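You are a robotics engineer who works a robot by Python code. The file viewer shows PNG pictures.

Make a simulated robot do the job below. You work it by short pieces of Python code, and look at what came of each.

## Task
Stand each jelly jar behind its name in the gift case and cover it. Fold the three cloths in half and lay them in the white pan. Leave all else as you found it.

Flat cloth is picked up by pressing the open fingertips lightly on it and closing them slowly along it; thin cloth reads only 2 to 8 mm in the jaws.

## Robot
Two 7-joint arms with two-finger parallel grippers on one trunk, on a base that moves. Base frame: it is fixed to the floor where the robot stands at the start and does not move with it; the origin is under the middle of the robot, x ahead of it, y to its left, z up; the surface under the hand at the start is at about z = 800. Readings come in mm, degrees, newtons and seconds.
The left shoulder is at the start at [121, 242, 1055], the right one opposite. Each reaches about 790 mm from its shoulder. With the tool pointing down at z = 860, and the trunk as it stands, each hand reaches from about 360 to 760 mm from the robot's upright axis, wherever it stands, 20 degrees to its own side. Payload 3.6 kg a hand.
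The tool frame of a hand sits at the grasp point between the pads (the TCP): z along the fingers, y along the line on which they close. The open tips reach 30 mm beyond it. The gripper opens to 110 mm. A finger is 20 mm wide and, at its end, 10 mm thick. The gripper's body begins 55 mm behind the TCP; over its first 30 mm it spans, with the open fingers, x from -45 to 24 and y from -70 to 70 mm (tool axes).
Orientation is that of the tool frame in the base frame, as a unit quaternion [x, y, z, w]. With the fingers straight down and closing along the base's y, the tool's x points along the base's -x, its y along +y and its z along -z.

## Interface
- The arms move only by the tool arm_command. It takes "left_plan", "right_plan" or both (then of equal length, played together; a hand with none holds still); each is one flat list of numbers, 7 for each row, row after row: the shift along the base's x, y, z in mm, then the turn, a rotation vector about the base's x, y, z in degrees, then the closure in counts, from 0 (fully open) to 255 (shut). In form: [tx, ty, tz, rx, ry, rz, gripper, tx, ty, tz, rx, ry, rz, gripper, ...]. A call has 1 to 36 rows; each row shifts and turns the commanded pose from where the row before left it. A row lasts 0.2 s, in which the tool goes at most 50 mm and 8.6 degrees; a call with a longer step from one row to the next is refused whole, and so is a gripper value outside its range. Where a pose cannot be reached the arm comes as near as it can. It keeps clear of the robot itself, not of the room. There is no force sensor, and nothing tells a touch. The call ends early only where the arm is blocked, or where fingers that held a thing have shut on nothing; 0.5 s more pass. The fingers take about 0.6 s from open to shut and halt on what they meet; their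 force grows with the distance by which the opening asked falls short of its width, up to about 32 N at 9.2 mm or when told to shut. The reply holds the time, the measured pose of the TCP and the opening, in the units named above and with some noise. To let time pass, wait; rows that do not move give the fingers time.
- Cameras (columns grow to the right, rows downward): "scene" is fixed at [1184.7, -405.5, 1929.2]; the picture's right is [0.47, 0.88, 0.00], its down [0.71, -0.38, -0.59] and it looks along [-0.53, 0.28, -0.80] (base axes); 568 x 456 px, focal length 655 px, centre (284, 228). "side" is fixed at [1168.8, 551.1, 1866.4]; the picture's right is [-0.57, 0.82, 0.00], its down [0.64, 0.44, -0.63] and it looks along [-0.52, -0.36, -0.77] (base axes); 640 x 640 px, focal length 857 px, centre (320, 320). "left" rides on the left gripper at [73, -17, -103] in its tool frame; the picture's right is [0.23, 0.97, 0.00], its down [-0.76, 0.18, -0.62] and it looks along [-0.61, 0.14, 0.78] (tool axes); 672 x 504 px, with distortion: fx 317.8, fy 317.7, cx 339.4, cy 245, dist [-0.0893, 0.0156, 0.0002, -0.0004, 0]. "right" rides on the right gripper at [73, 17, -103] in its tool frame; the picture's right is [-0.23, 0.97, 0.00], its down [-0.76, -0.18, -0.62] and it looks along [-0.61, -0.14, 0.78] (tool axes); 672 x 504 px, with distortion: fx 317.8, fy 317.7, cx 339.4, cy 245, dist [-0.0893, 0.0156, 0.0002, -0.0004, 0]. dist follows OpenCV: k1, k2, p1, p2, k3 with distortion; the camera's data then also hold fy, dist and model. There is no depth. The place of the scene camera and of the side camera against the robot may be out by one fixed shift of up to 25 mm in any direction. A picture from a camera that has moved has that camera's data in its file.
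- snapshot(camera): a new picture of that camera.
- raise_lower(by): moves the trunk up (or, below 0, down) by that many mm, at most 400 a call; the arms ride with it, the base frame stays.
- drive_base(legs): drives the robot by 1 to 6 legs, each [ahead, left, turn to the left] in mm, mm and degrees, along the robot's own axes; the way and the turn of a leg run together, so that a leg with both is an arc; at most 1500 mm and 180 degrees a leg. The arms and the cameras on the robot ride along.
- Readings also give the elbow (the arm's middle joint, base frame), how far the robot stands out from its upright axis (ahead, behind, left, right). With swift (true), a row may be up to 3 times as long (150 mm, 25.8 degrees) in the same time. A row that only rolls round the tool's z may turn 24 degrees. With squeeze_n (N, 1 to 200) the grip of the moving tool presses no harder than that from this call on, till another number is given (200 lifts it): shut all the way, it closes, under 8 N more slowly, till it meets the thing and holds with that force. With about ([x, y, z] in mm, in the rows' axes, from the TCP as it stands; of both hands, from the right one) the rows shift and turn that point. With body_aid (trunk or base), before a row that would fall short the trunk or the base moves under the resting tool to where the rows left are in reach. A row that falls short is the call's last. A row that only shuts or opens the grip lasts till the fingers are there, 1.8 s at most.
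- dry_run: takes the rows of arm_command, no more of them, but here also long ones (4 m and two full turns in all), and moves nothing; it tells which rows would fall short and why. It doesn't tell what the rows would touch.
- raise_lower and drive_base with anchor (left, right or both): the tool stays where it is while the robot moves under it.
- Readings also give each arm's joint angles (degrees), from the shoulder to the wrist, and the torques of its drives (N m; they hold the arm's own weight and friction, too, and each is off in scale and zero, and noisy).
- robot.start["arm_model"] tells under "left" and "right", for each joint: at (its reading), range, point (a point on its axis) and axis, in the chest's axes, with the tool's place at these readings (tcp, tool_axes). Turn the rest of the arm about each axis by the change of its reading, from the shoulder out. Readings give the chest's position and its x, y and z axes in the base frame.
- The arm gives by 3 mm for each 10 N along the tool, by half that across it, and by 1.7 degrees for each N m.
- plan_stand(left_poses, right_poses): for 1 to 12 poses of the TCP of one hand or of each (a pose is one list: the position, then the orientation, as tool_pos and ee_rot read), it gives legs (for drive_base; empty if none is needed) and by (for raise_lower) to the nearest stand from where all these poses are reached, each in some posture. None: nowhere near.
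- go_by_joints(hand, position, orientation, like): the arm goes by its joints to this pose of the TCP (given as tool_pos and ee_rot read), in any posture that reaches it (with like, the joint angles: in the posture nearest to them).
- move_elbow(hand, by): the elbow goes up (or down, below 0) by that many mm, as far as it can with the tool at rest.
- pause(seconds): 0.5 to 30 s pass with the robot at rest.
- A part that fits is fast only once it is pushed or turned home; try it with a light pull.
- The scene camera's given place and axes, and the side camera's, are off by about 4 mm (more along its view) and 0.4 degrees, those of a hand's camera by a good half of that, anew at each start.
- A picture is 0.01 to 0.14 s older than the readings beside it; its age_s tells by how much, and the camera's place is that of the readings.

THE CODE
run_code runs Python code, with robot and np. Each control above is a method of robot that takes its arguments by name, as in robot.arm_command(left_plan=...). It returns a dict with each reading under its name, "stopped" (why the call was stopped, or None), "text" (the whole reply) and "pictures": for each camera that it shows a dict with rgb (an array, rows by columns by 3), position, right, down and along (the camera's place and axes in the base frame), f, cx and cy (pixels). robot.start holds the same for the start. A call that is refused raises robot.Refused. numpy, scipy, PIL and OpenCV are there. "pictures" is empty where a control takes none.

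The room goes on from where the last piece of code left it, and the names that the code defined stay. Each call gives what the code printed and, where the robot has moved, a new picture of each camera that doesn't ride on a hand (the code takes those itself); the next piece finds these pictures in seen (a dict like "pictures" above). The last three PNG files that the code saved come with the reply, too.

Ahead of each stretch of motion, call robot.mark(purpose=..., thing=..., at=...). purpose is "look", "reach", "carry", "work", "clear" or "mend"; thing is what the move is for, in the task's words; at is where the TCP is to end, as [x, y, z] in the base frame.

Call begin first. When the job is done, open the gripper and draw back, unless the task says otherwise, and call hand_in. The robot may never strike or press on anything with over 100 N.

Request:
begin()

```text
The code runs in /workdir/runs/start0.
clock: 0.0
left_tool_pos: [486.2, 223.2, 1023.9]
left_ee_rot: [-0.001, 1.0, -0.004, -0.003]
left_opening: 110.0
left_joint angles: [131.4, 48.9, -91.8, 108.3, 155.8, -125.4, 105.4]
left_joint torques: [14.61, -2.61, 5.02, -1.11, -0.08, 0.09, -0.24]
left_elbow: [326.9, 458.0, 1150.1]
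right_tool_pos: [375.5, -170.9, 1016.3]
right_ee_rot: [0.004, 1.0, 0.003, 0.002]
right_opening: 110.0
right_joint angles: [123.0, 46.6, -73.9, 130.9, -108.8, 128.7, -136.7]
right_joint torques: [10.31, -1.24, 4.92, -3.04, -0.1, -0.06, 0.22]
right_elbow: [344.0, -449.0, 1129.1]
trunk travel left (down, up): [-173.0, 590.0]
robot x, y, heading: [1.1, -0.9, 0.0]
stands out: [540.0, 270.0, 520.0, 520.0]
chest position: [102.6, 0.3, 1060.1]
chest axes: [[0.9589, 0.0, -0.2838], [0.0, 1.0, 0.0], [0.2838, 0.0, 0.9589]]
at 0 s; pictures: scene, side
```

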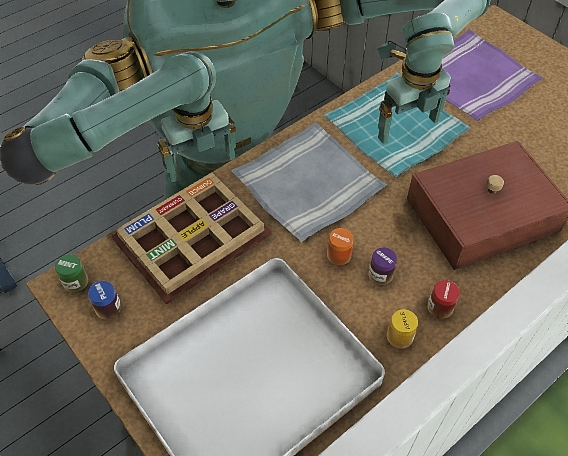

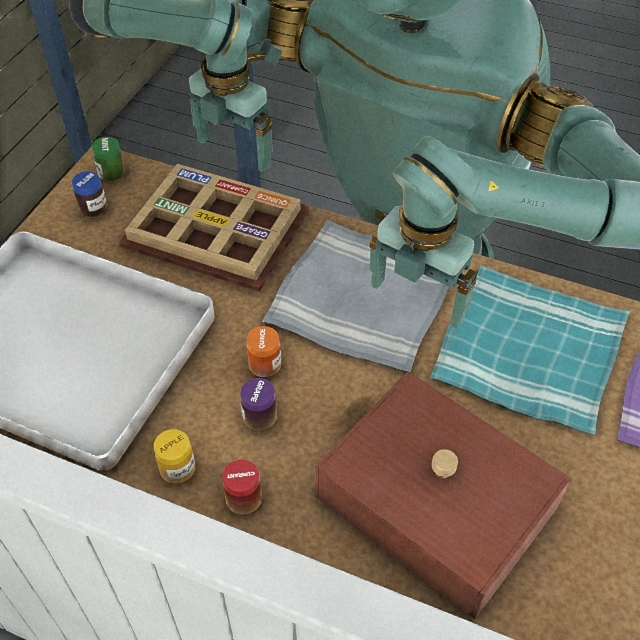

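```python
import numpy as np, cv2, json
from PIL import Image
print(robot.start.keys())
print({k:v for k,v in robot.start.items() if k not in ('pictures','text')})
P={}
for c in ['scene','side','left','right']:
    r=robot.snapshot(camera=c)
    p=r['pictures'][c]; P[c]=p
    print(c,{k:v for k,v in p.items() if k!='rgb'})
def save(name,rgb,s=1,box=None):
    im=Image.fromarray(np.asarray(rgb).astype(np.uint8))
    if box: im=im.crop(box)
    if s!=1: im=im.resize((int(im.width*s),int(im.height*s)),Image.LANCZOS)
    im.save(name)
save('scene0.png',P['scene']['rgb'],2.5)
save('left0.png',P['left']['rgb'],2)
save('right0.png',P['right']['rgb'],2)
```

```text
dict_keys(['stopped', 'text', 'clock', 'left_tool_pos', 'left_ee_rot', 'left_opening', 'left_joint angles', 'left_joint torques', 'left_elbow', 'right_tool_pos', 'right_ee_rot', 'right_opening', 'right_joint angles', 'right_joint torques', 'right_elbow', 'trunk travel left (down, up)', 'robot x, y, heading', 'stands out', 'chest position', 'chest axes', 'pictures', 'arm_model'])
{'stopped': None, 'clock': 0.0, 'left_tool_pos': [486.2, 223.2, 1023.9], 'left_ee_rot': [-0.001, 1.0, -0.004, -0.003], 'left_opening': 110.0, 'left_joint angles': [131.4, 48.9, -91.8, 108.3, 155.8, -125.4, 105.4], 'left_joint torques': [14.61, -2.61, 5.02, -1.11, -0.08, 0.09, -0.24], 'left_elbow': [326.9, 458.0, 1150.1], 'right_tool_pos': [375.5, -170.9, 1016.3], 'right_ee_rot': [0.004, 1.0, 0.003, 0.002], 'right_opening': 110.0, 'right_joint angles': [123.0, 46.6, -73.9, 130.9, -108.8, 128.7, -136.7], 'right_joint torques': [10.31, -1.24, 4.92, -3.04, -0.1, -0.06, 0.22], 'right_elbow': [344.0, -449.0, 1129.1], 'trunk travel left (down, up)': [-173.0, 590.0], 'robot x, y, heading': [1.1, -0.9, 0.0], 'stands out': [540.0, 270.0, 520.0, 520.0],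 'chest position': [102.6, 0.3, 1060.1], 'chest axes': [[0.9589, 0.0, -0.2838], [0.0, 1.0, 0.0], [0.2838, 0.0, 0.9589]], 'arm_model': {'left': {'at': [131.45, 48.88, -91.76, 108.27, 155.77, -125.39, 105.44], 'range': [[-66.0, 170.0], [-23.0, 147.0], [-147.0, 147.0], [2.0, 144.0], [-164.0, 164.0], [-164.0, 164.0], [-172.0, 172.0]], 'point': [[19.3, 173.7, 0.1], [19.2, 241.7, 0.1], [65.4, 312.2, 40.9], [190.0, 457.6, 149.9], [245.9, 393.1, 195.4], [324.4, 224.7, 257.1], [339.7, 224.2, 204.3]], 'axis': [[0.0, -1.0, 0.0], [-0.6624, 0.0, 0.7491], [-0.4926, -0.7534, -0.4356], [0.6447, 0.0203, -0.7641], [-0.4006, 0.8603, -0.3152], [-0.9408, 0.2333, 0.2458], [-0.2788, 0.0081, 0.9603]], 'slides': [False, False, False, False, False, False, False], 'tcp': [377.3, 223.1, 74.6], 'tool_axes': [[-0.9604, -0.0015, -0.2788], [0.0008, 1.0, -0.0082], [0.2788, -0.0081, -0.9603]]}, 'right': {'at': [123.0, 46.61, -73.89, 130.9, -108.75, 128.69, -136.72], 'range': [[-66.0, 170.0], [-23.0, 147.0], [-147.0, 147.0], [2.0, 144.0], [-164.0, 164.0], [-164.0, 164.0], [-172.0, 172.0]], 'point': [[19.3, -173.7, 0.1], [19.3, -241.7, 0.1], [73.2, -309.8, 35.2], [211.6, -449.2, 134.8], [228.0, -362.8, 174.9], [218.4, -171.9, 217.7], [234.3, -171.7, 165.0]], 'axis': [[0.0, -1.0, 0.0], [0.5452, 0.0, -0.8383], [0.5759, -0.7267, 0.3745], [-0.6928, -0.1906, 0.6955], [-0.049, 0.9747, 0.2183], [-0.4216, 0.6366, -0.6458], [0.2878, 0.0048, -0.9577]], 'slides': [False, False, False, False, False, False, False], 'tcp': [273.1, -171.0, 35.7], 'tool_axes': [[-0.9577, 0.0065, -0.2877], [0.0049, 1.0, 0.0064], [0.2878, 0.0048, -0.9577]]}}}
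scene {'position': array([1184.7, -405.5, 1929.2]), 'right': array([0.4683, 0.8836, 0.    ]), 'down': array([ 0.7103, -0.3764, -0.5948]), 'along': array([-0.5255,  0.2785, -0.8039]), 'f': 654.7, 'cx': 284.0, 'cy': 228.0, 'age_s': 0.018}
side {'position': array([1168.8,  551.1, 1866.4]), 'right': array([-0.5678,  0.8231,  0.    ]), 'down': array([ 0.6371,  0.4395, -0.6332]), 'along': array([-0.5212, -0.3596, -0.7739]), 'f': 857.2, 'cx': 320.0, 'cy': 320.0, 'age_s': 0.037}
left {'position': array([ 413.5,  207.1, 1127.5]), 'right': array([-0.2284,  0.9736, -0.0067]), 'down': array([0.7656, 0.1838, 0.6165]), 'along': array([ 0.6014,  0.1357, -0.7873]), 'f': 317.8, 'cx': 339.4, 'cy': 245.0, 'fy': 317.7, 'dist': array([-0.0893,  0.0156,  0.0002, -0.0004,  0.    ]), 'model': 'radial', 'age_s': 0.039}
right {'position': array([ 301.9, -153.8, 1117.6]), 'right': array([0.2339, 0.9722, 0.0051]), 'down': array([ 0.7587, -0.1858,  0.6245]), 'along': array([ 0.6081, -0.1423, -0.7811]), 'f': 317.8, 'cx': 339.4, 'cy': 245.0, 'fy': 317.7, 'dist': array([-0.0893,  0.0156,  0.0002, -0.0004,  0.    ]), 'model': 'radial', 'age_s': 0.03}
at 0 s; pictures: scene0.png, left0.png, right0.png
```

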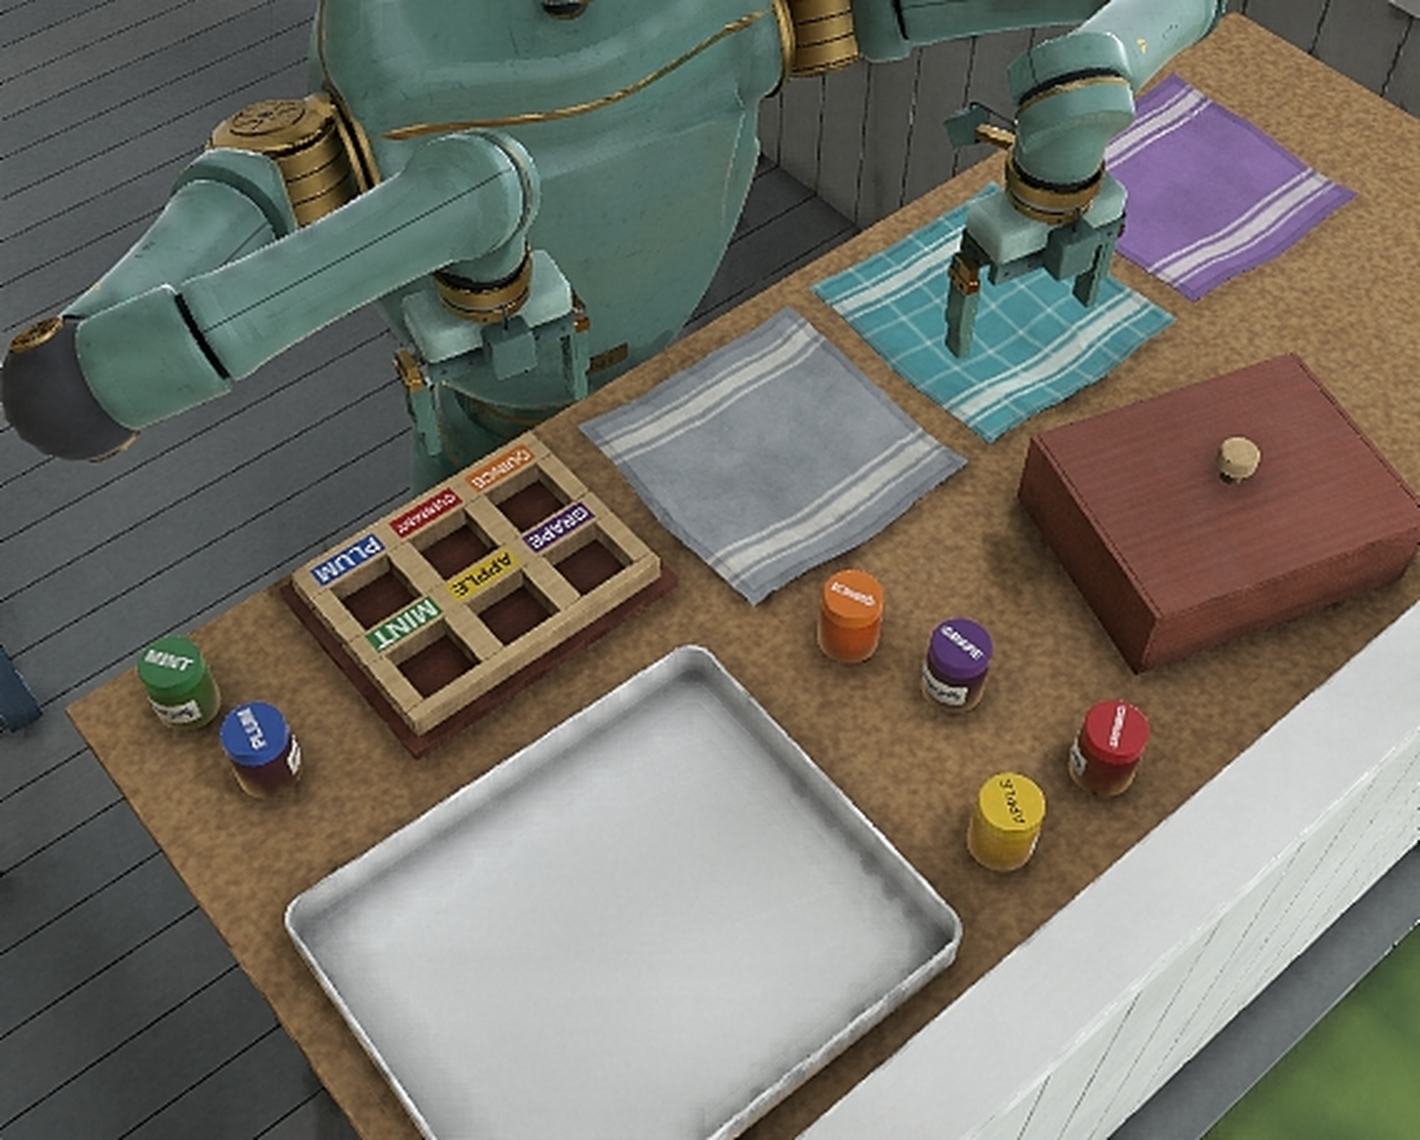

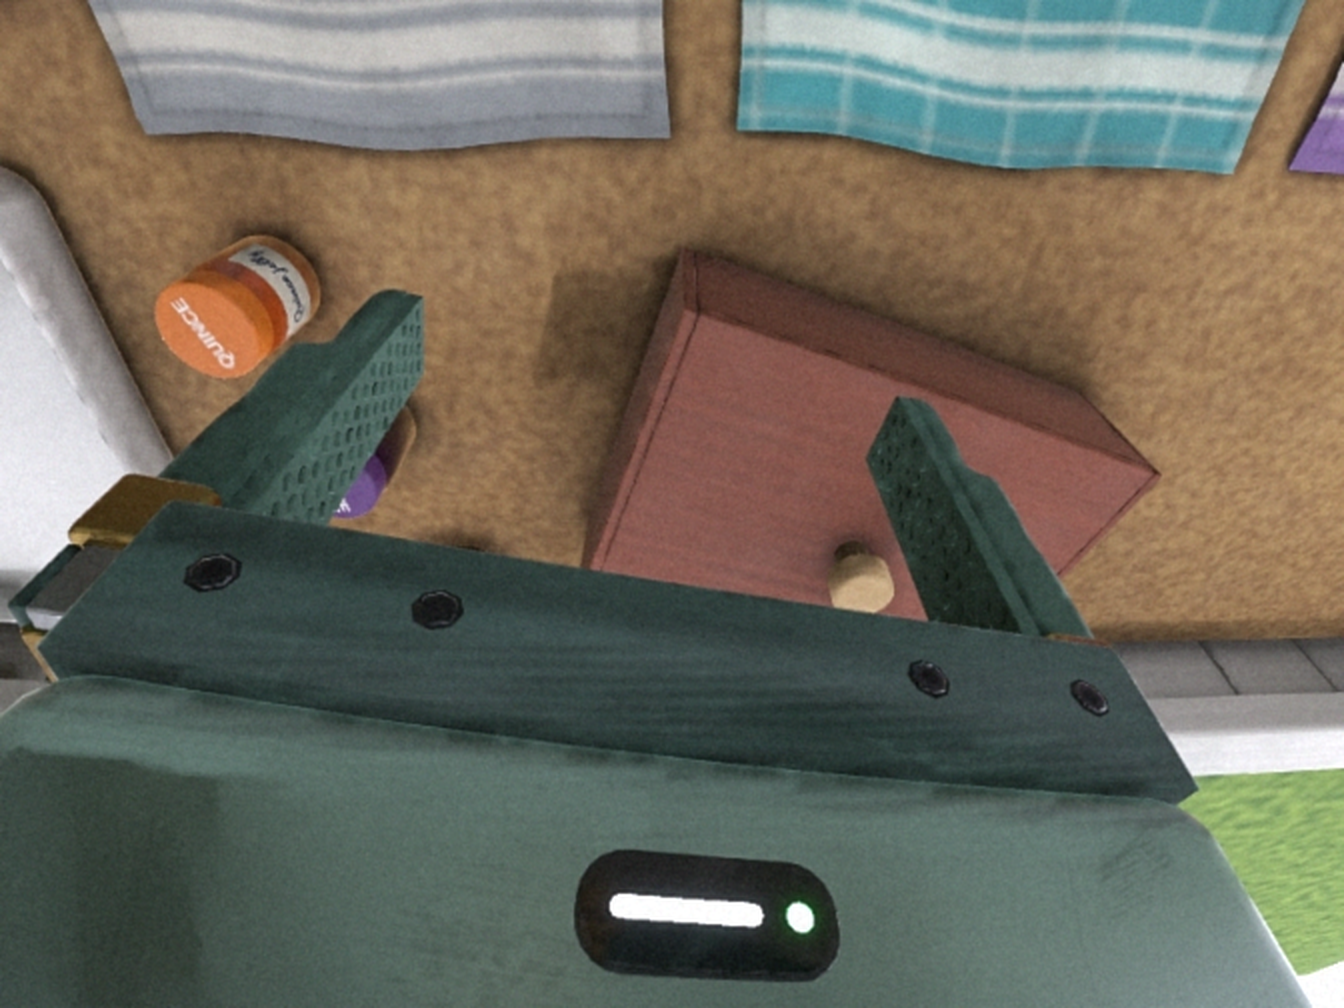

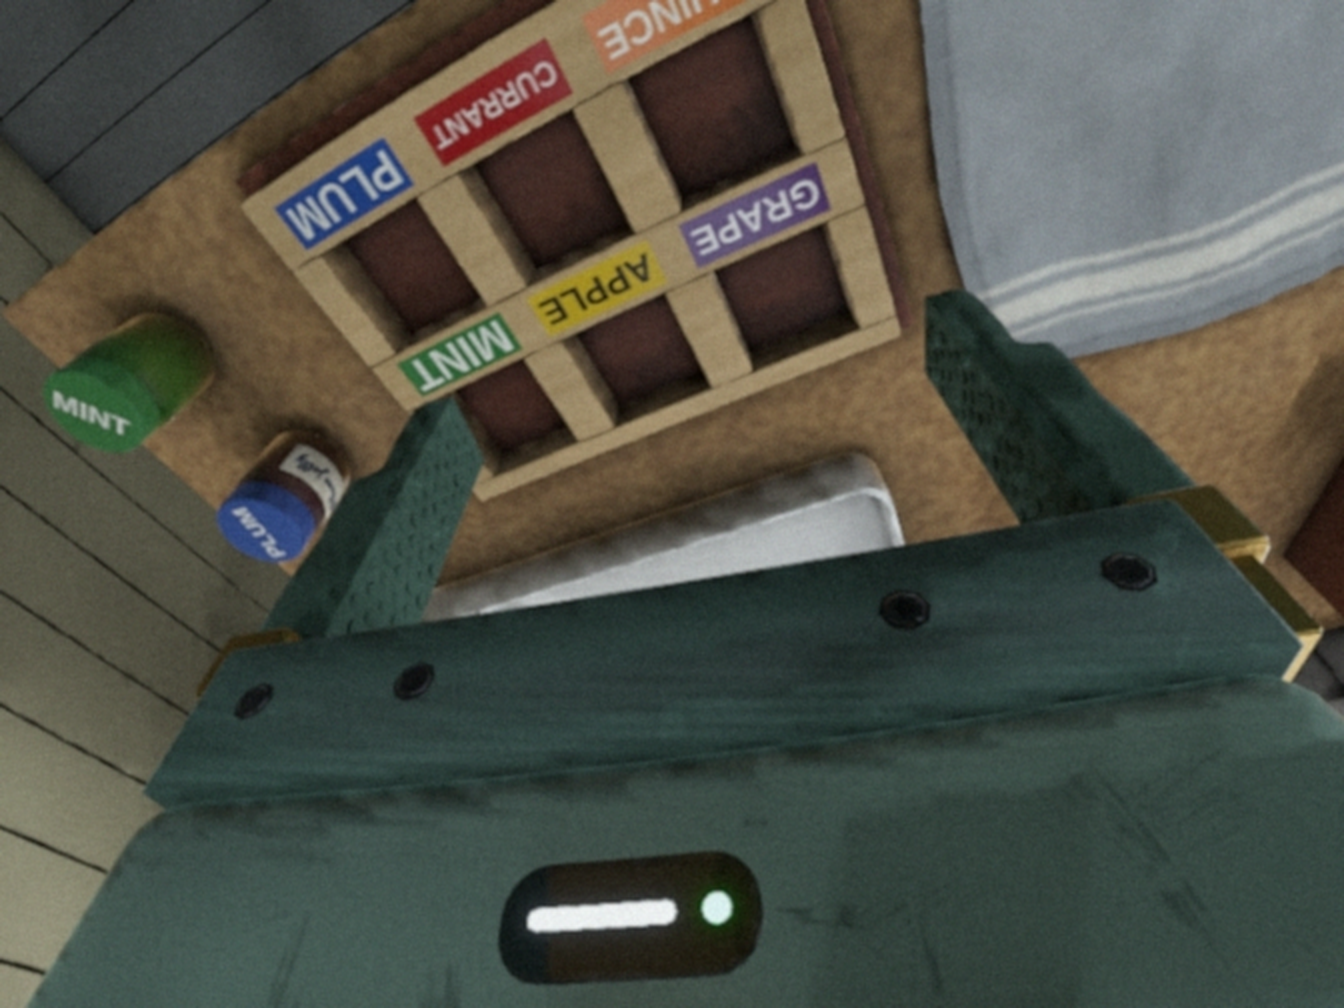

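```python
from PIL import ImageDraw
def avg(cam,n=6):
    rs=[robot.snapshot(camera=cam)['pictures'][cam] for _ in range(n)]
    p=dict(rs[-1]); p['rgb']=np.mean([r['rgb'].astype(float) for r in rs],0).astype(np.uint8)
    for k in ['position','right','down','along']:
        p[k]=np.mean([r[k] for r in rs],0)
    return p
for c in ['scene','side','left','right']: P[c]=avg(c)
def zoom(name,p,box,s,step=20,pts=None,grid=True):
    rgb=p['rgb'] if isinstance(p,dict) else p
    im=Image.fromarray(rgb).crop(box); im=im.resize((int(im.width*s),int(im.height*s)),Image.BICUBIC)
    d=ImageDraw.Draw(im)
    if grid:
        for x in range((box[0]//step+1)*step,box[2],step):
            X=(x-box[0])*s; d.line([(X,0),(X,10)],fill=(255,255,0)); d.text((X+2,10),str(x),fill=(255,255,0))
        for y in range((box[1]//step+1)*step,box[3],step):
            Y=(y-box[1])*s; d.line([(0,Y),(10,Y)],fill=(255,255,0)); d.text((12,Y-4),str(y),fill=(255,255,0))
    if pts is not None:
        for q in pts:
            X=(q[0]-box[0])*s; Y=(q[1]-box[1])*s
            d.line([(X-5,Y),(X+5,Y)],fill=(0,255,255)); d.line([(X,Y-5),(X,Y+5)],fill=(0,255,255))
    im.save(name)
zoom('a.png',P['side'],(0,0,640,640),2,40)
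zoom('b.png',P['side'],(50,120,320,300),5)
zoom('c.png',P['scene'],(40,160,290,330),5)
print(robot.snapshot(camera='scene')['clock'] if 'clock' in robot.snapshot(camera='scene') else None)
```

```text
None
at 0 s; pictures: a.png, b.png, c.png
```

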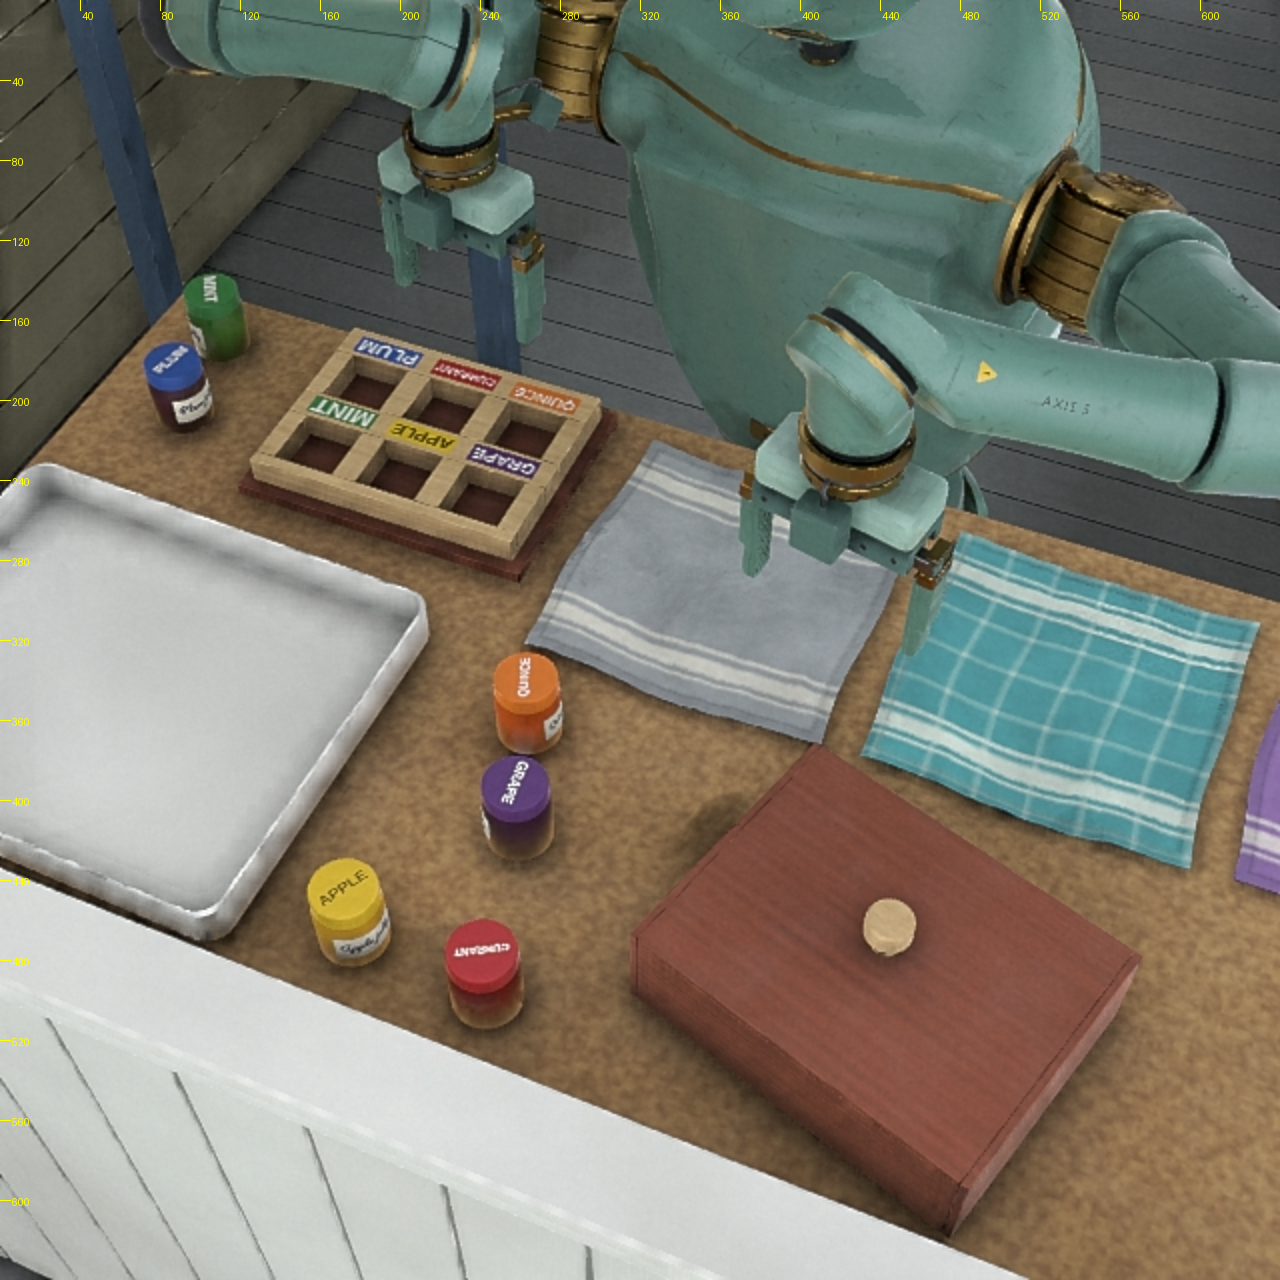

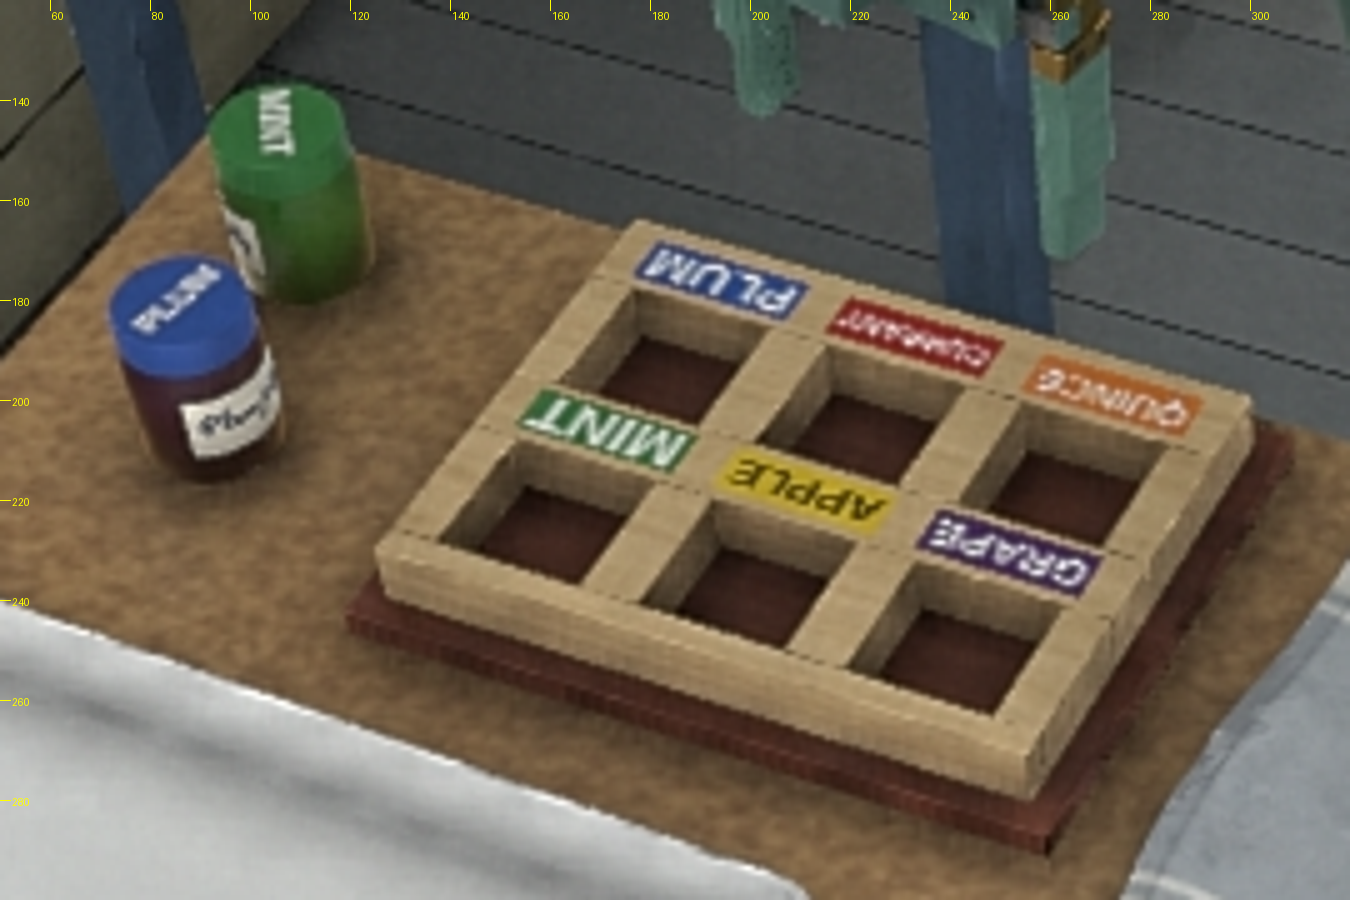

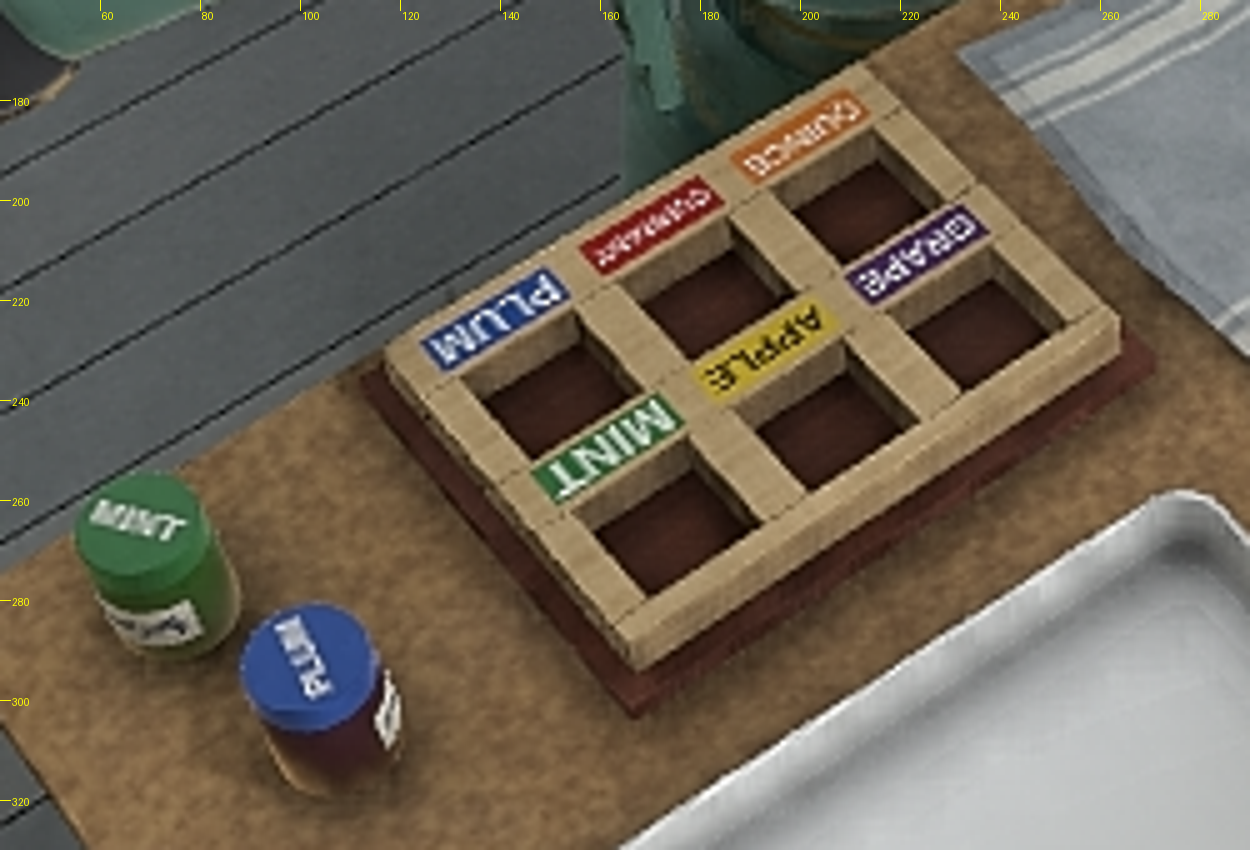

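```python
zoom('a.png',P['side'],(140,310,600,630),3)
zoom('b.png',P['scene'],(300,130,568,370),5)
zoom('c.png',P['scene'],(220,0,568,250),4)
```

```text
at 0 s; pictures: a.png, b.png, c.png
```

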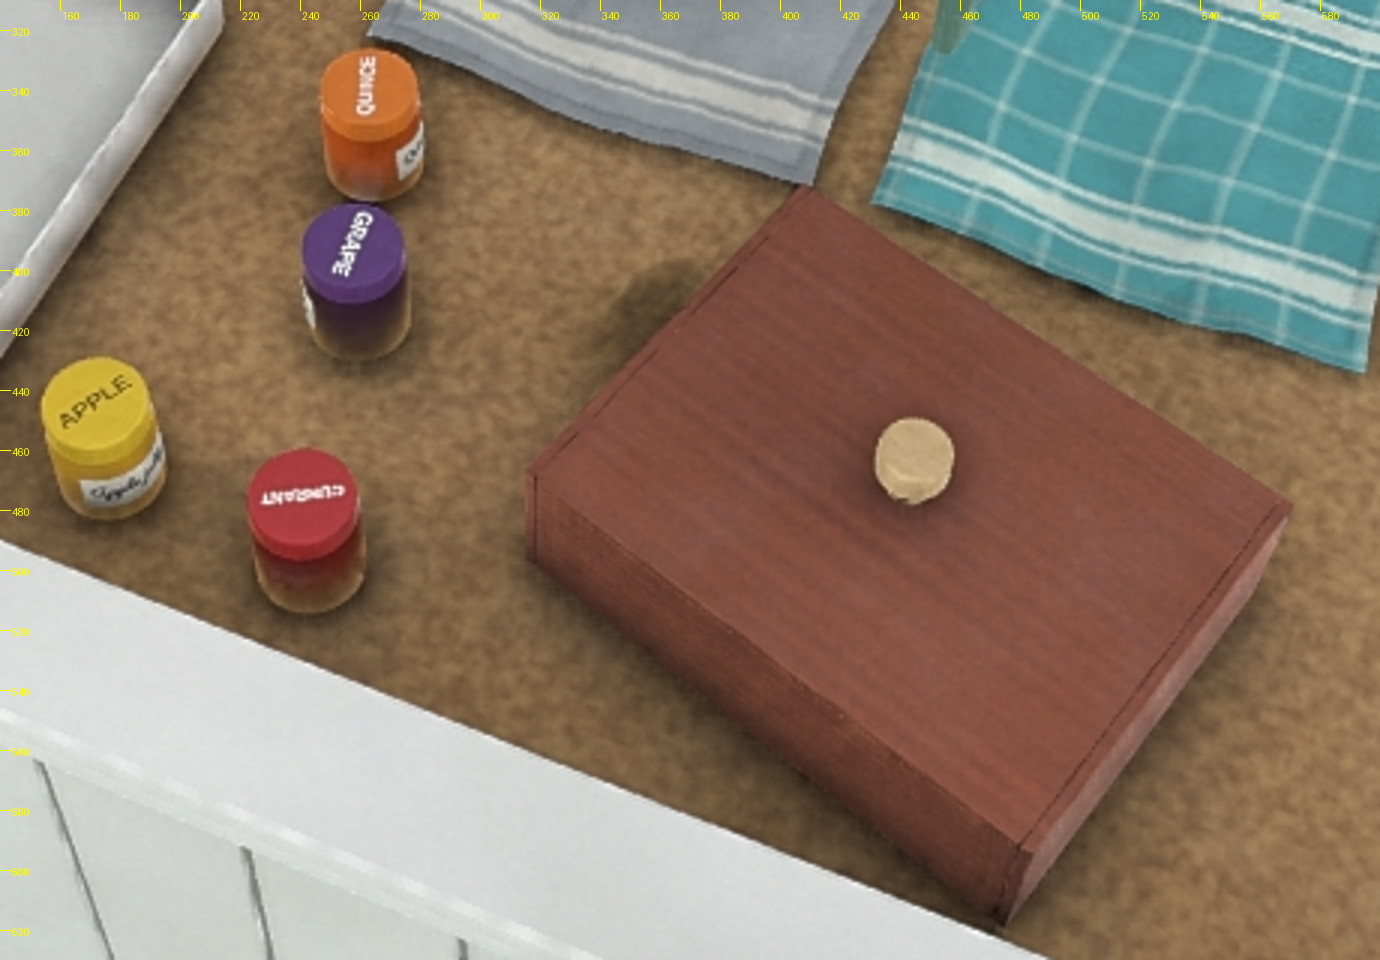

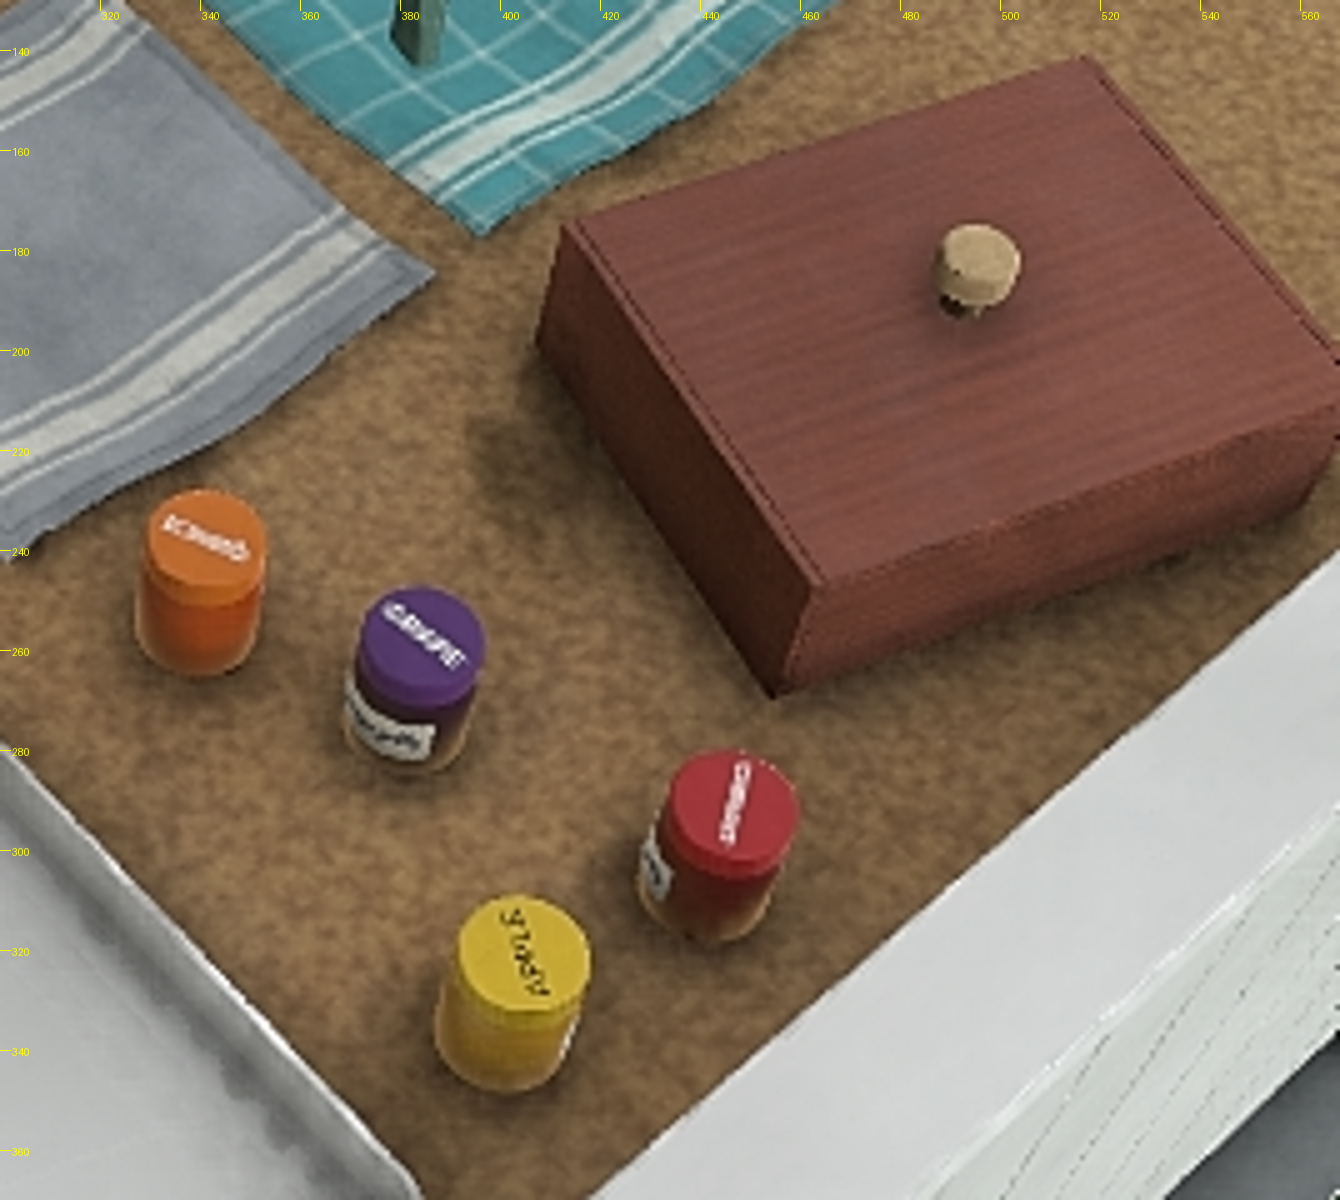

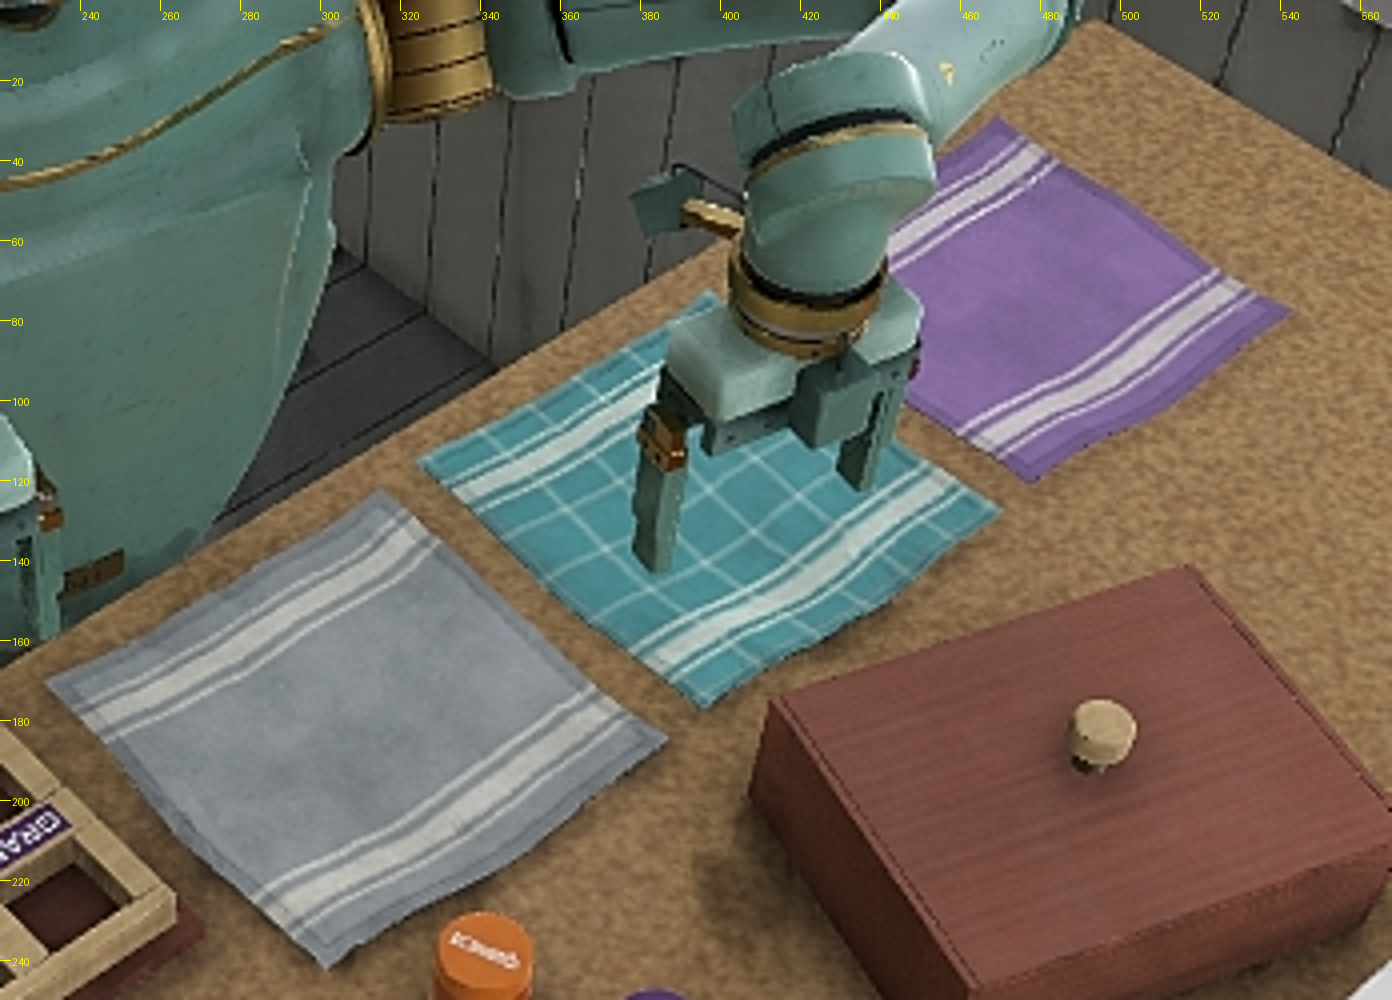

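```python
zoom('a.png',P['right'],(0,0,460,300),3)
zoom('b.png',P['left'],(0,0,672,330),2)
zoom('c.png',P['side'],(240,200,640,460),3.5)
```

```text
at 0 s; pictures: a.png, b.png, c.png
```

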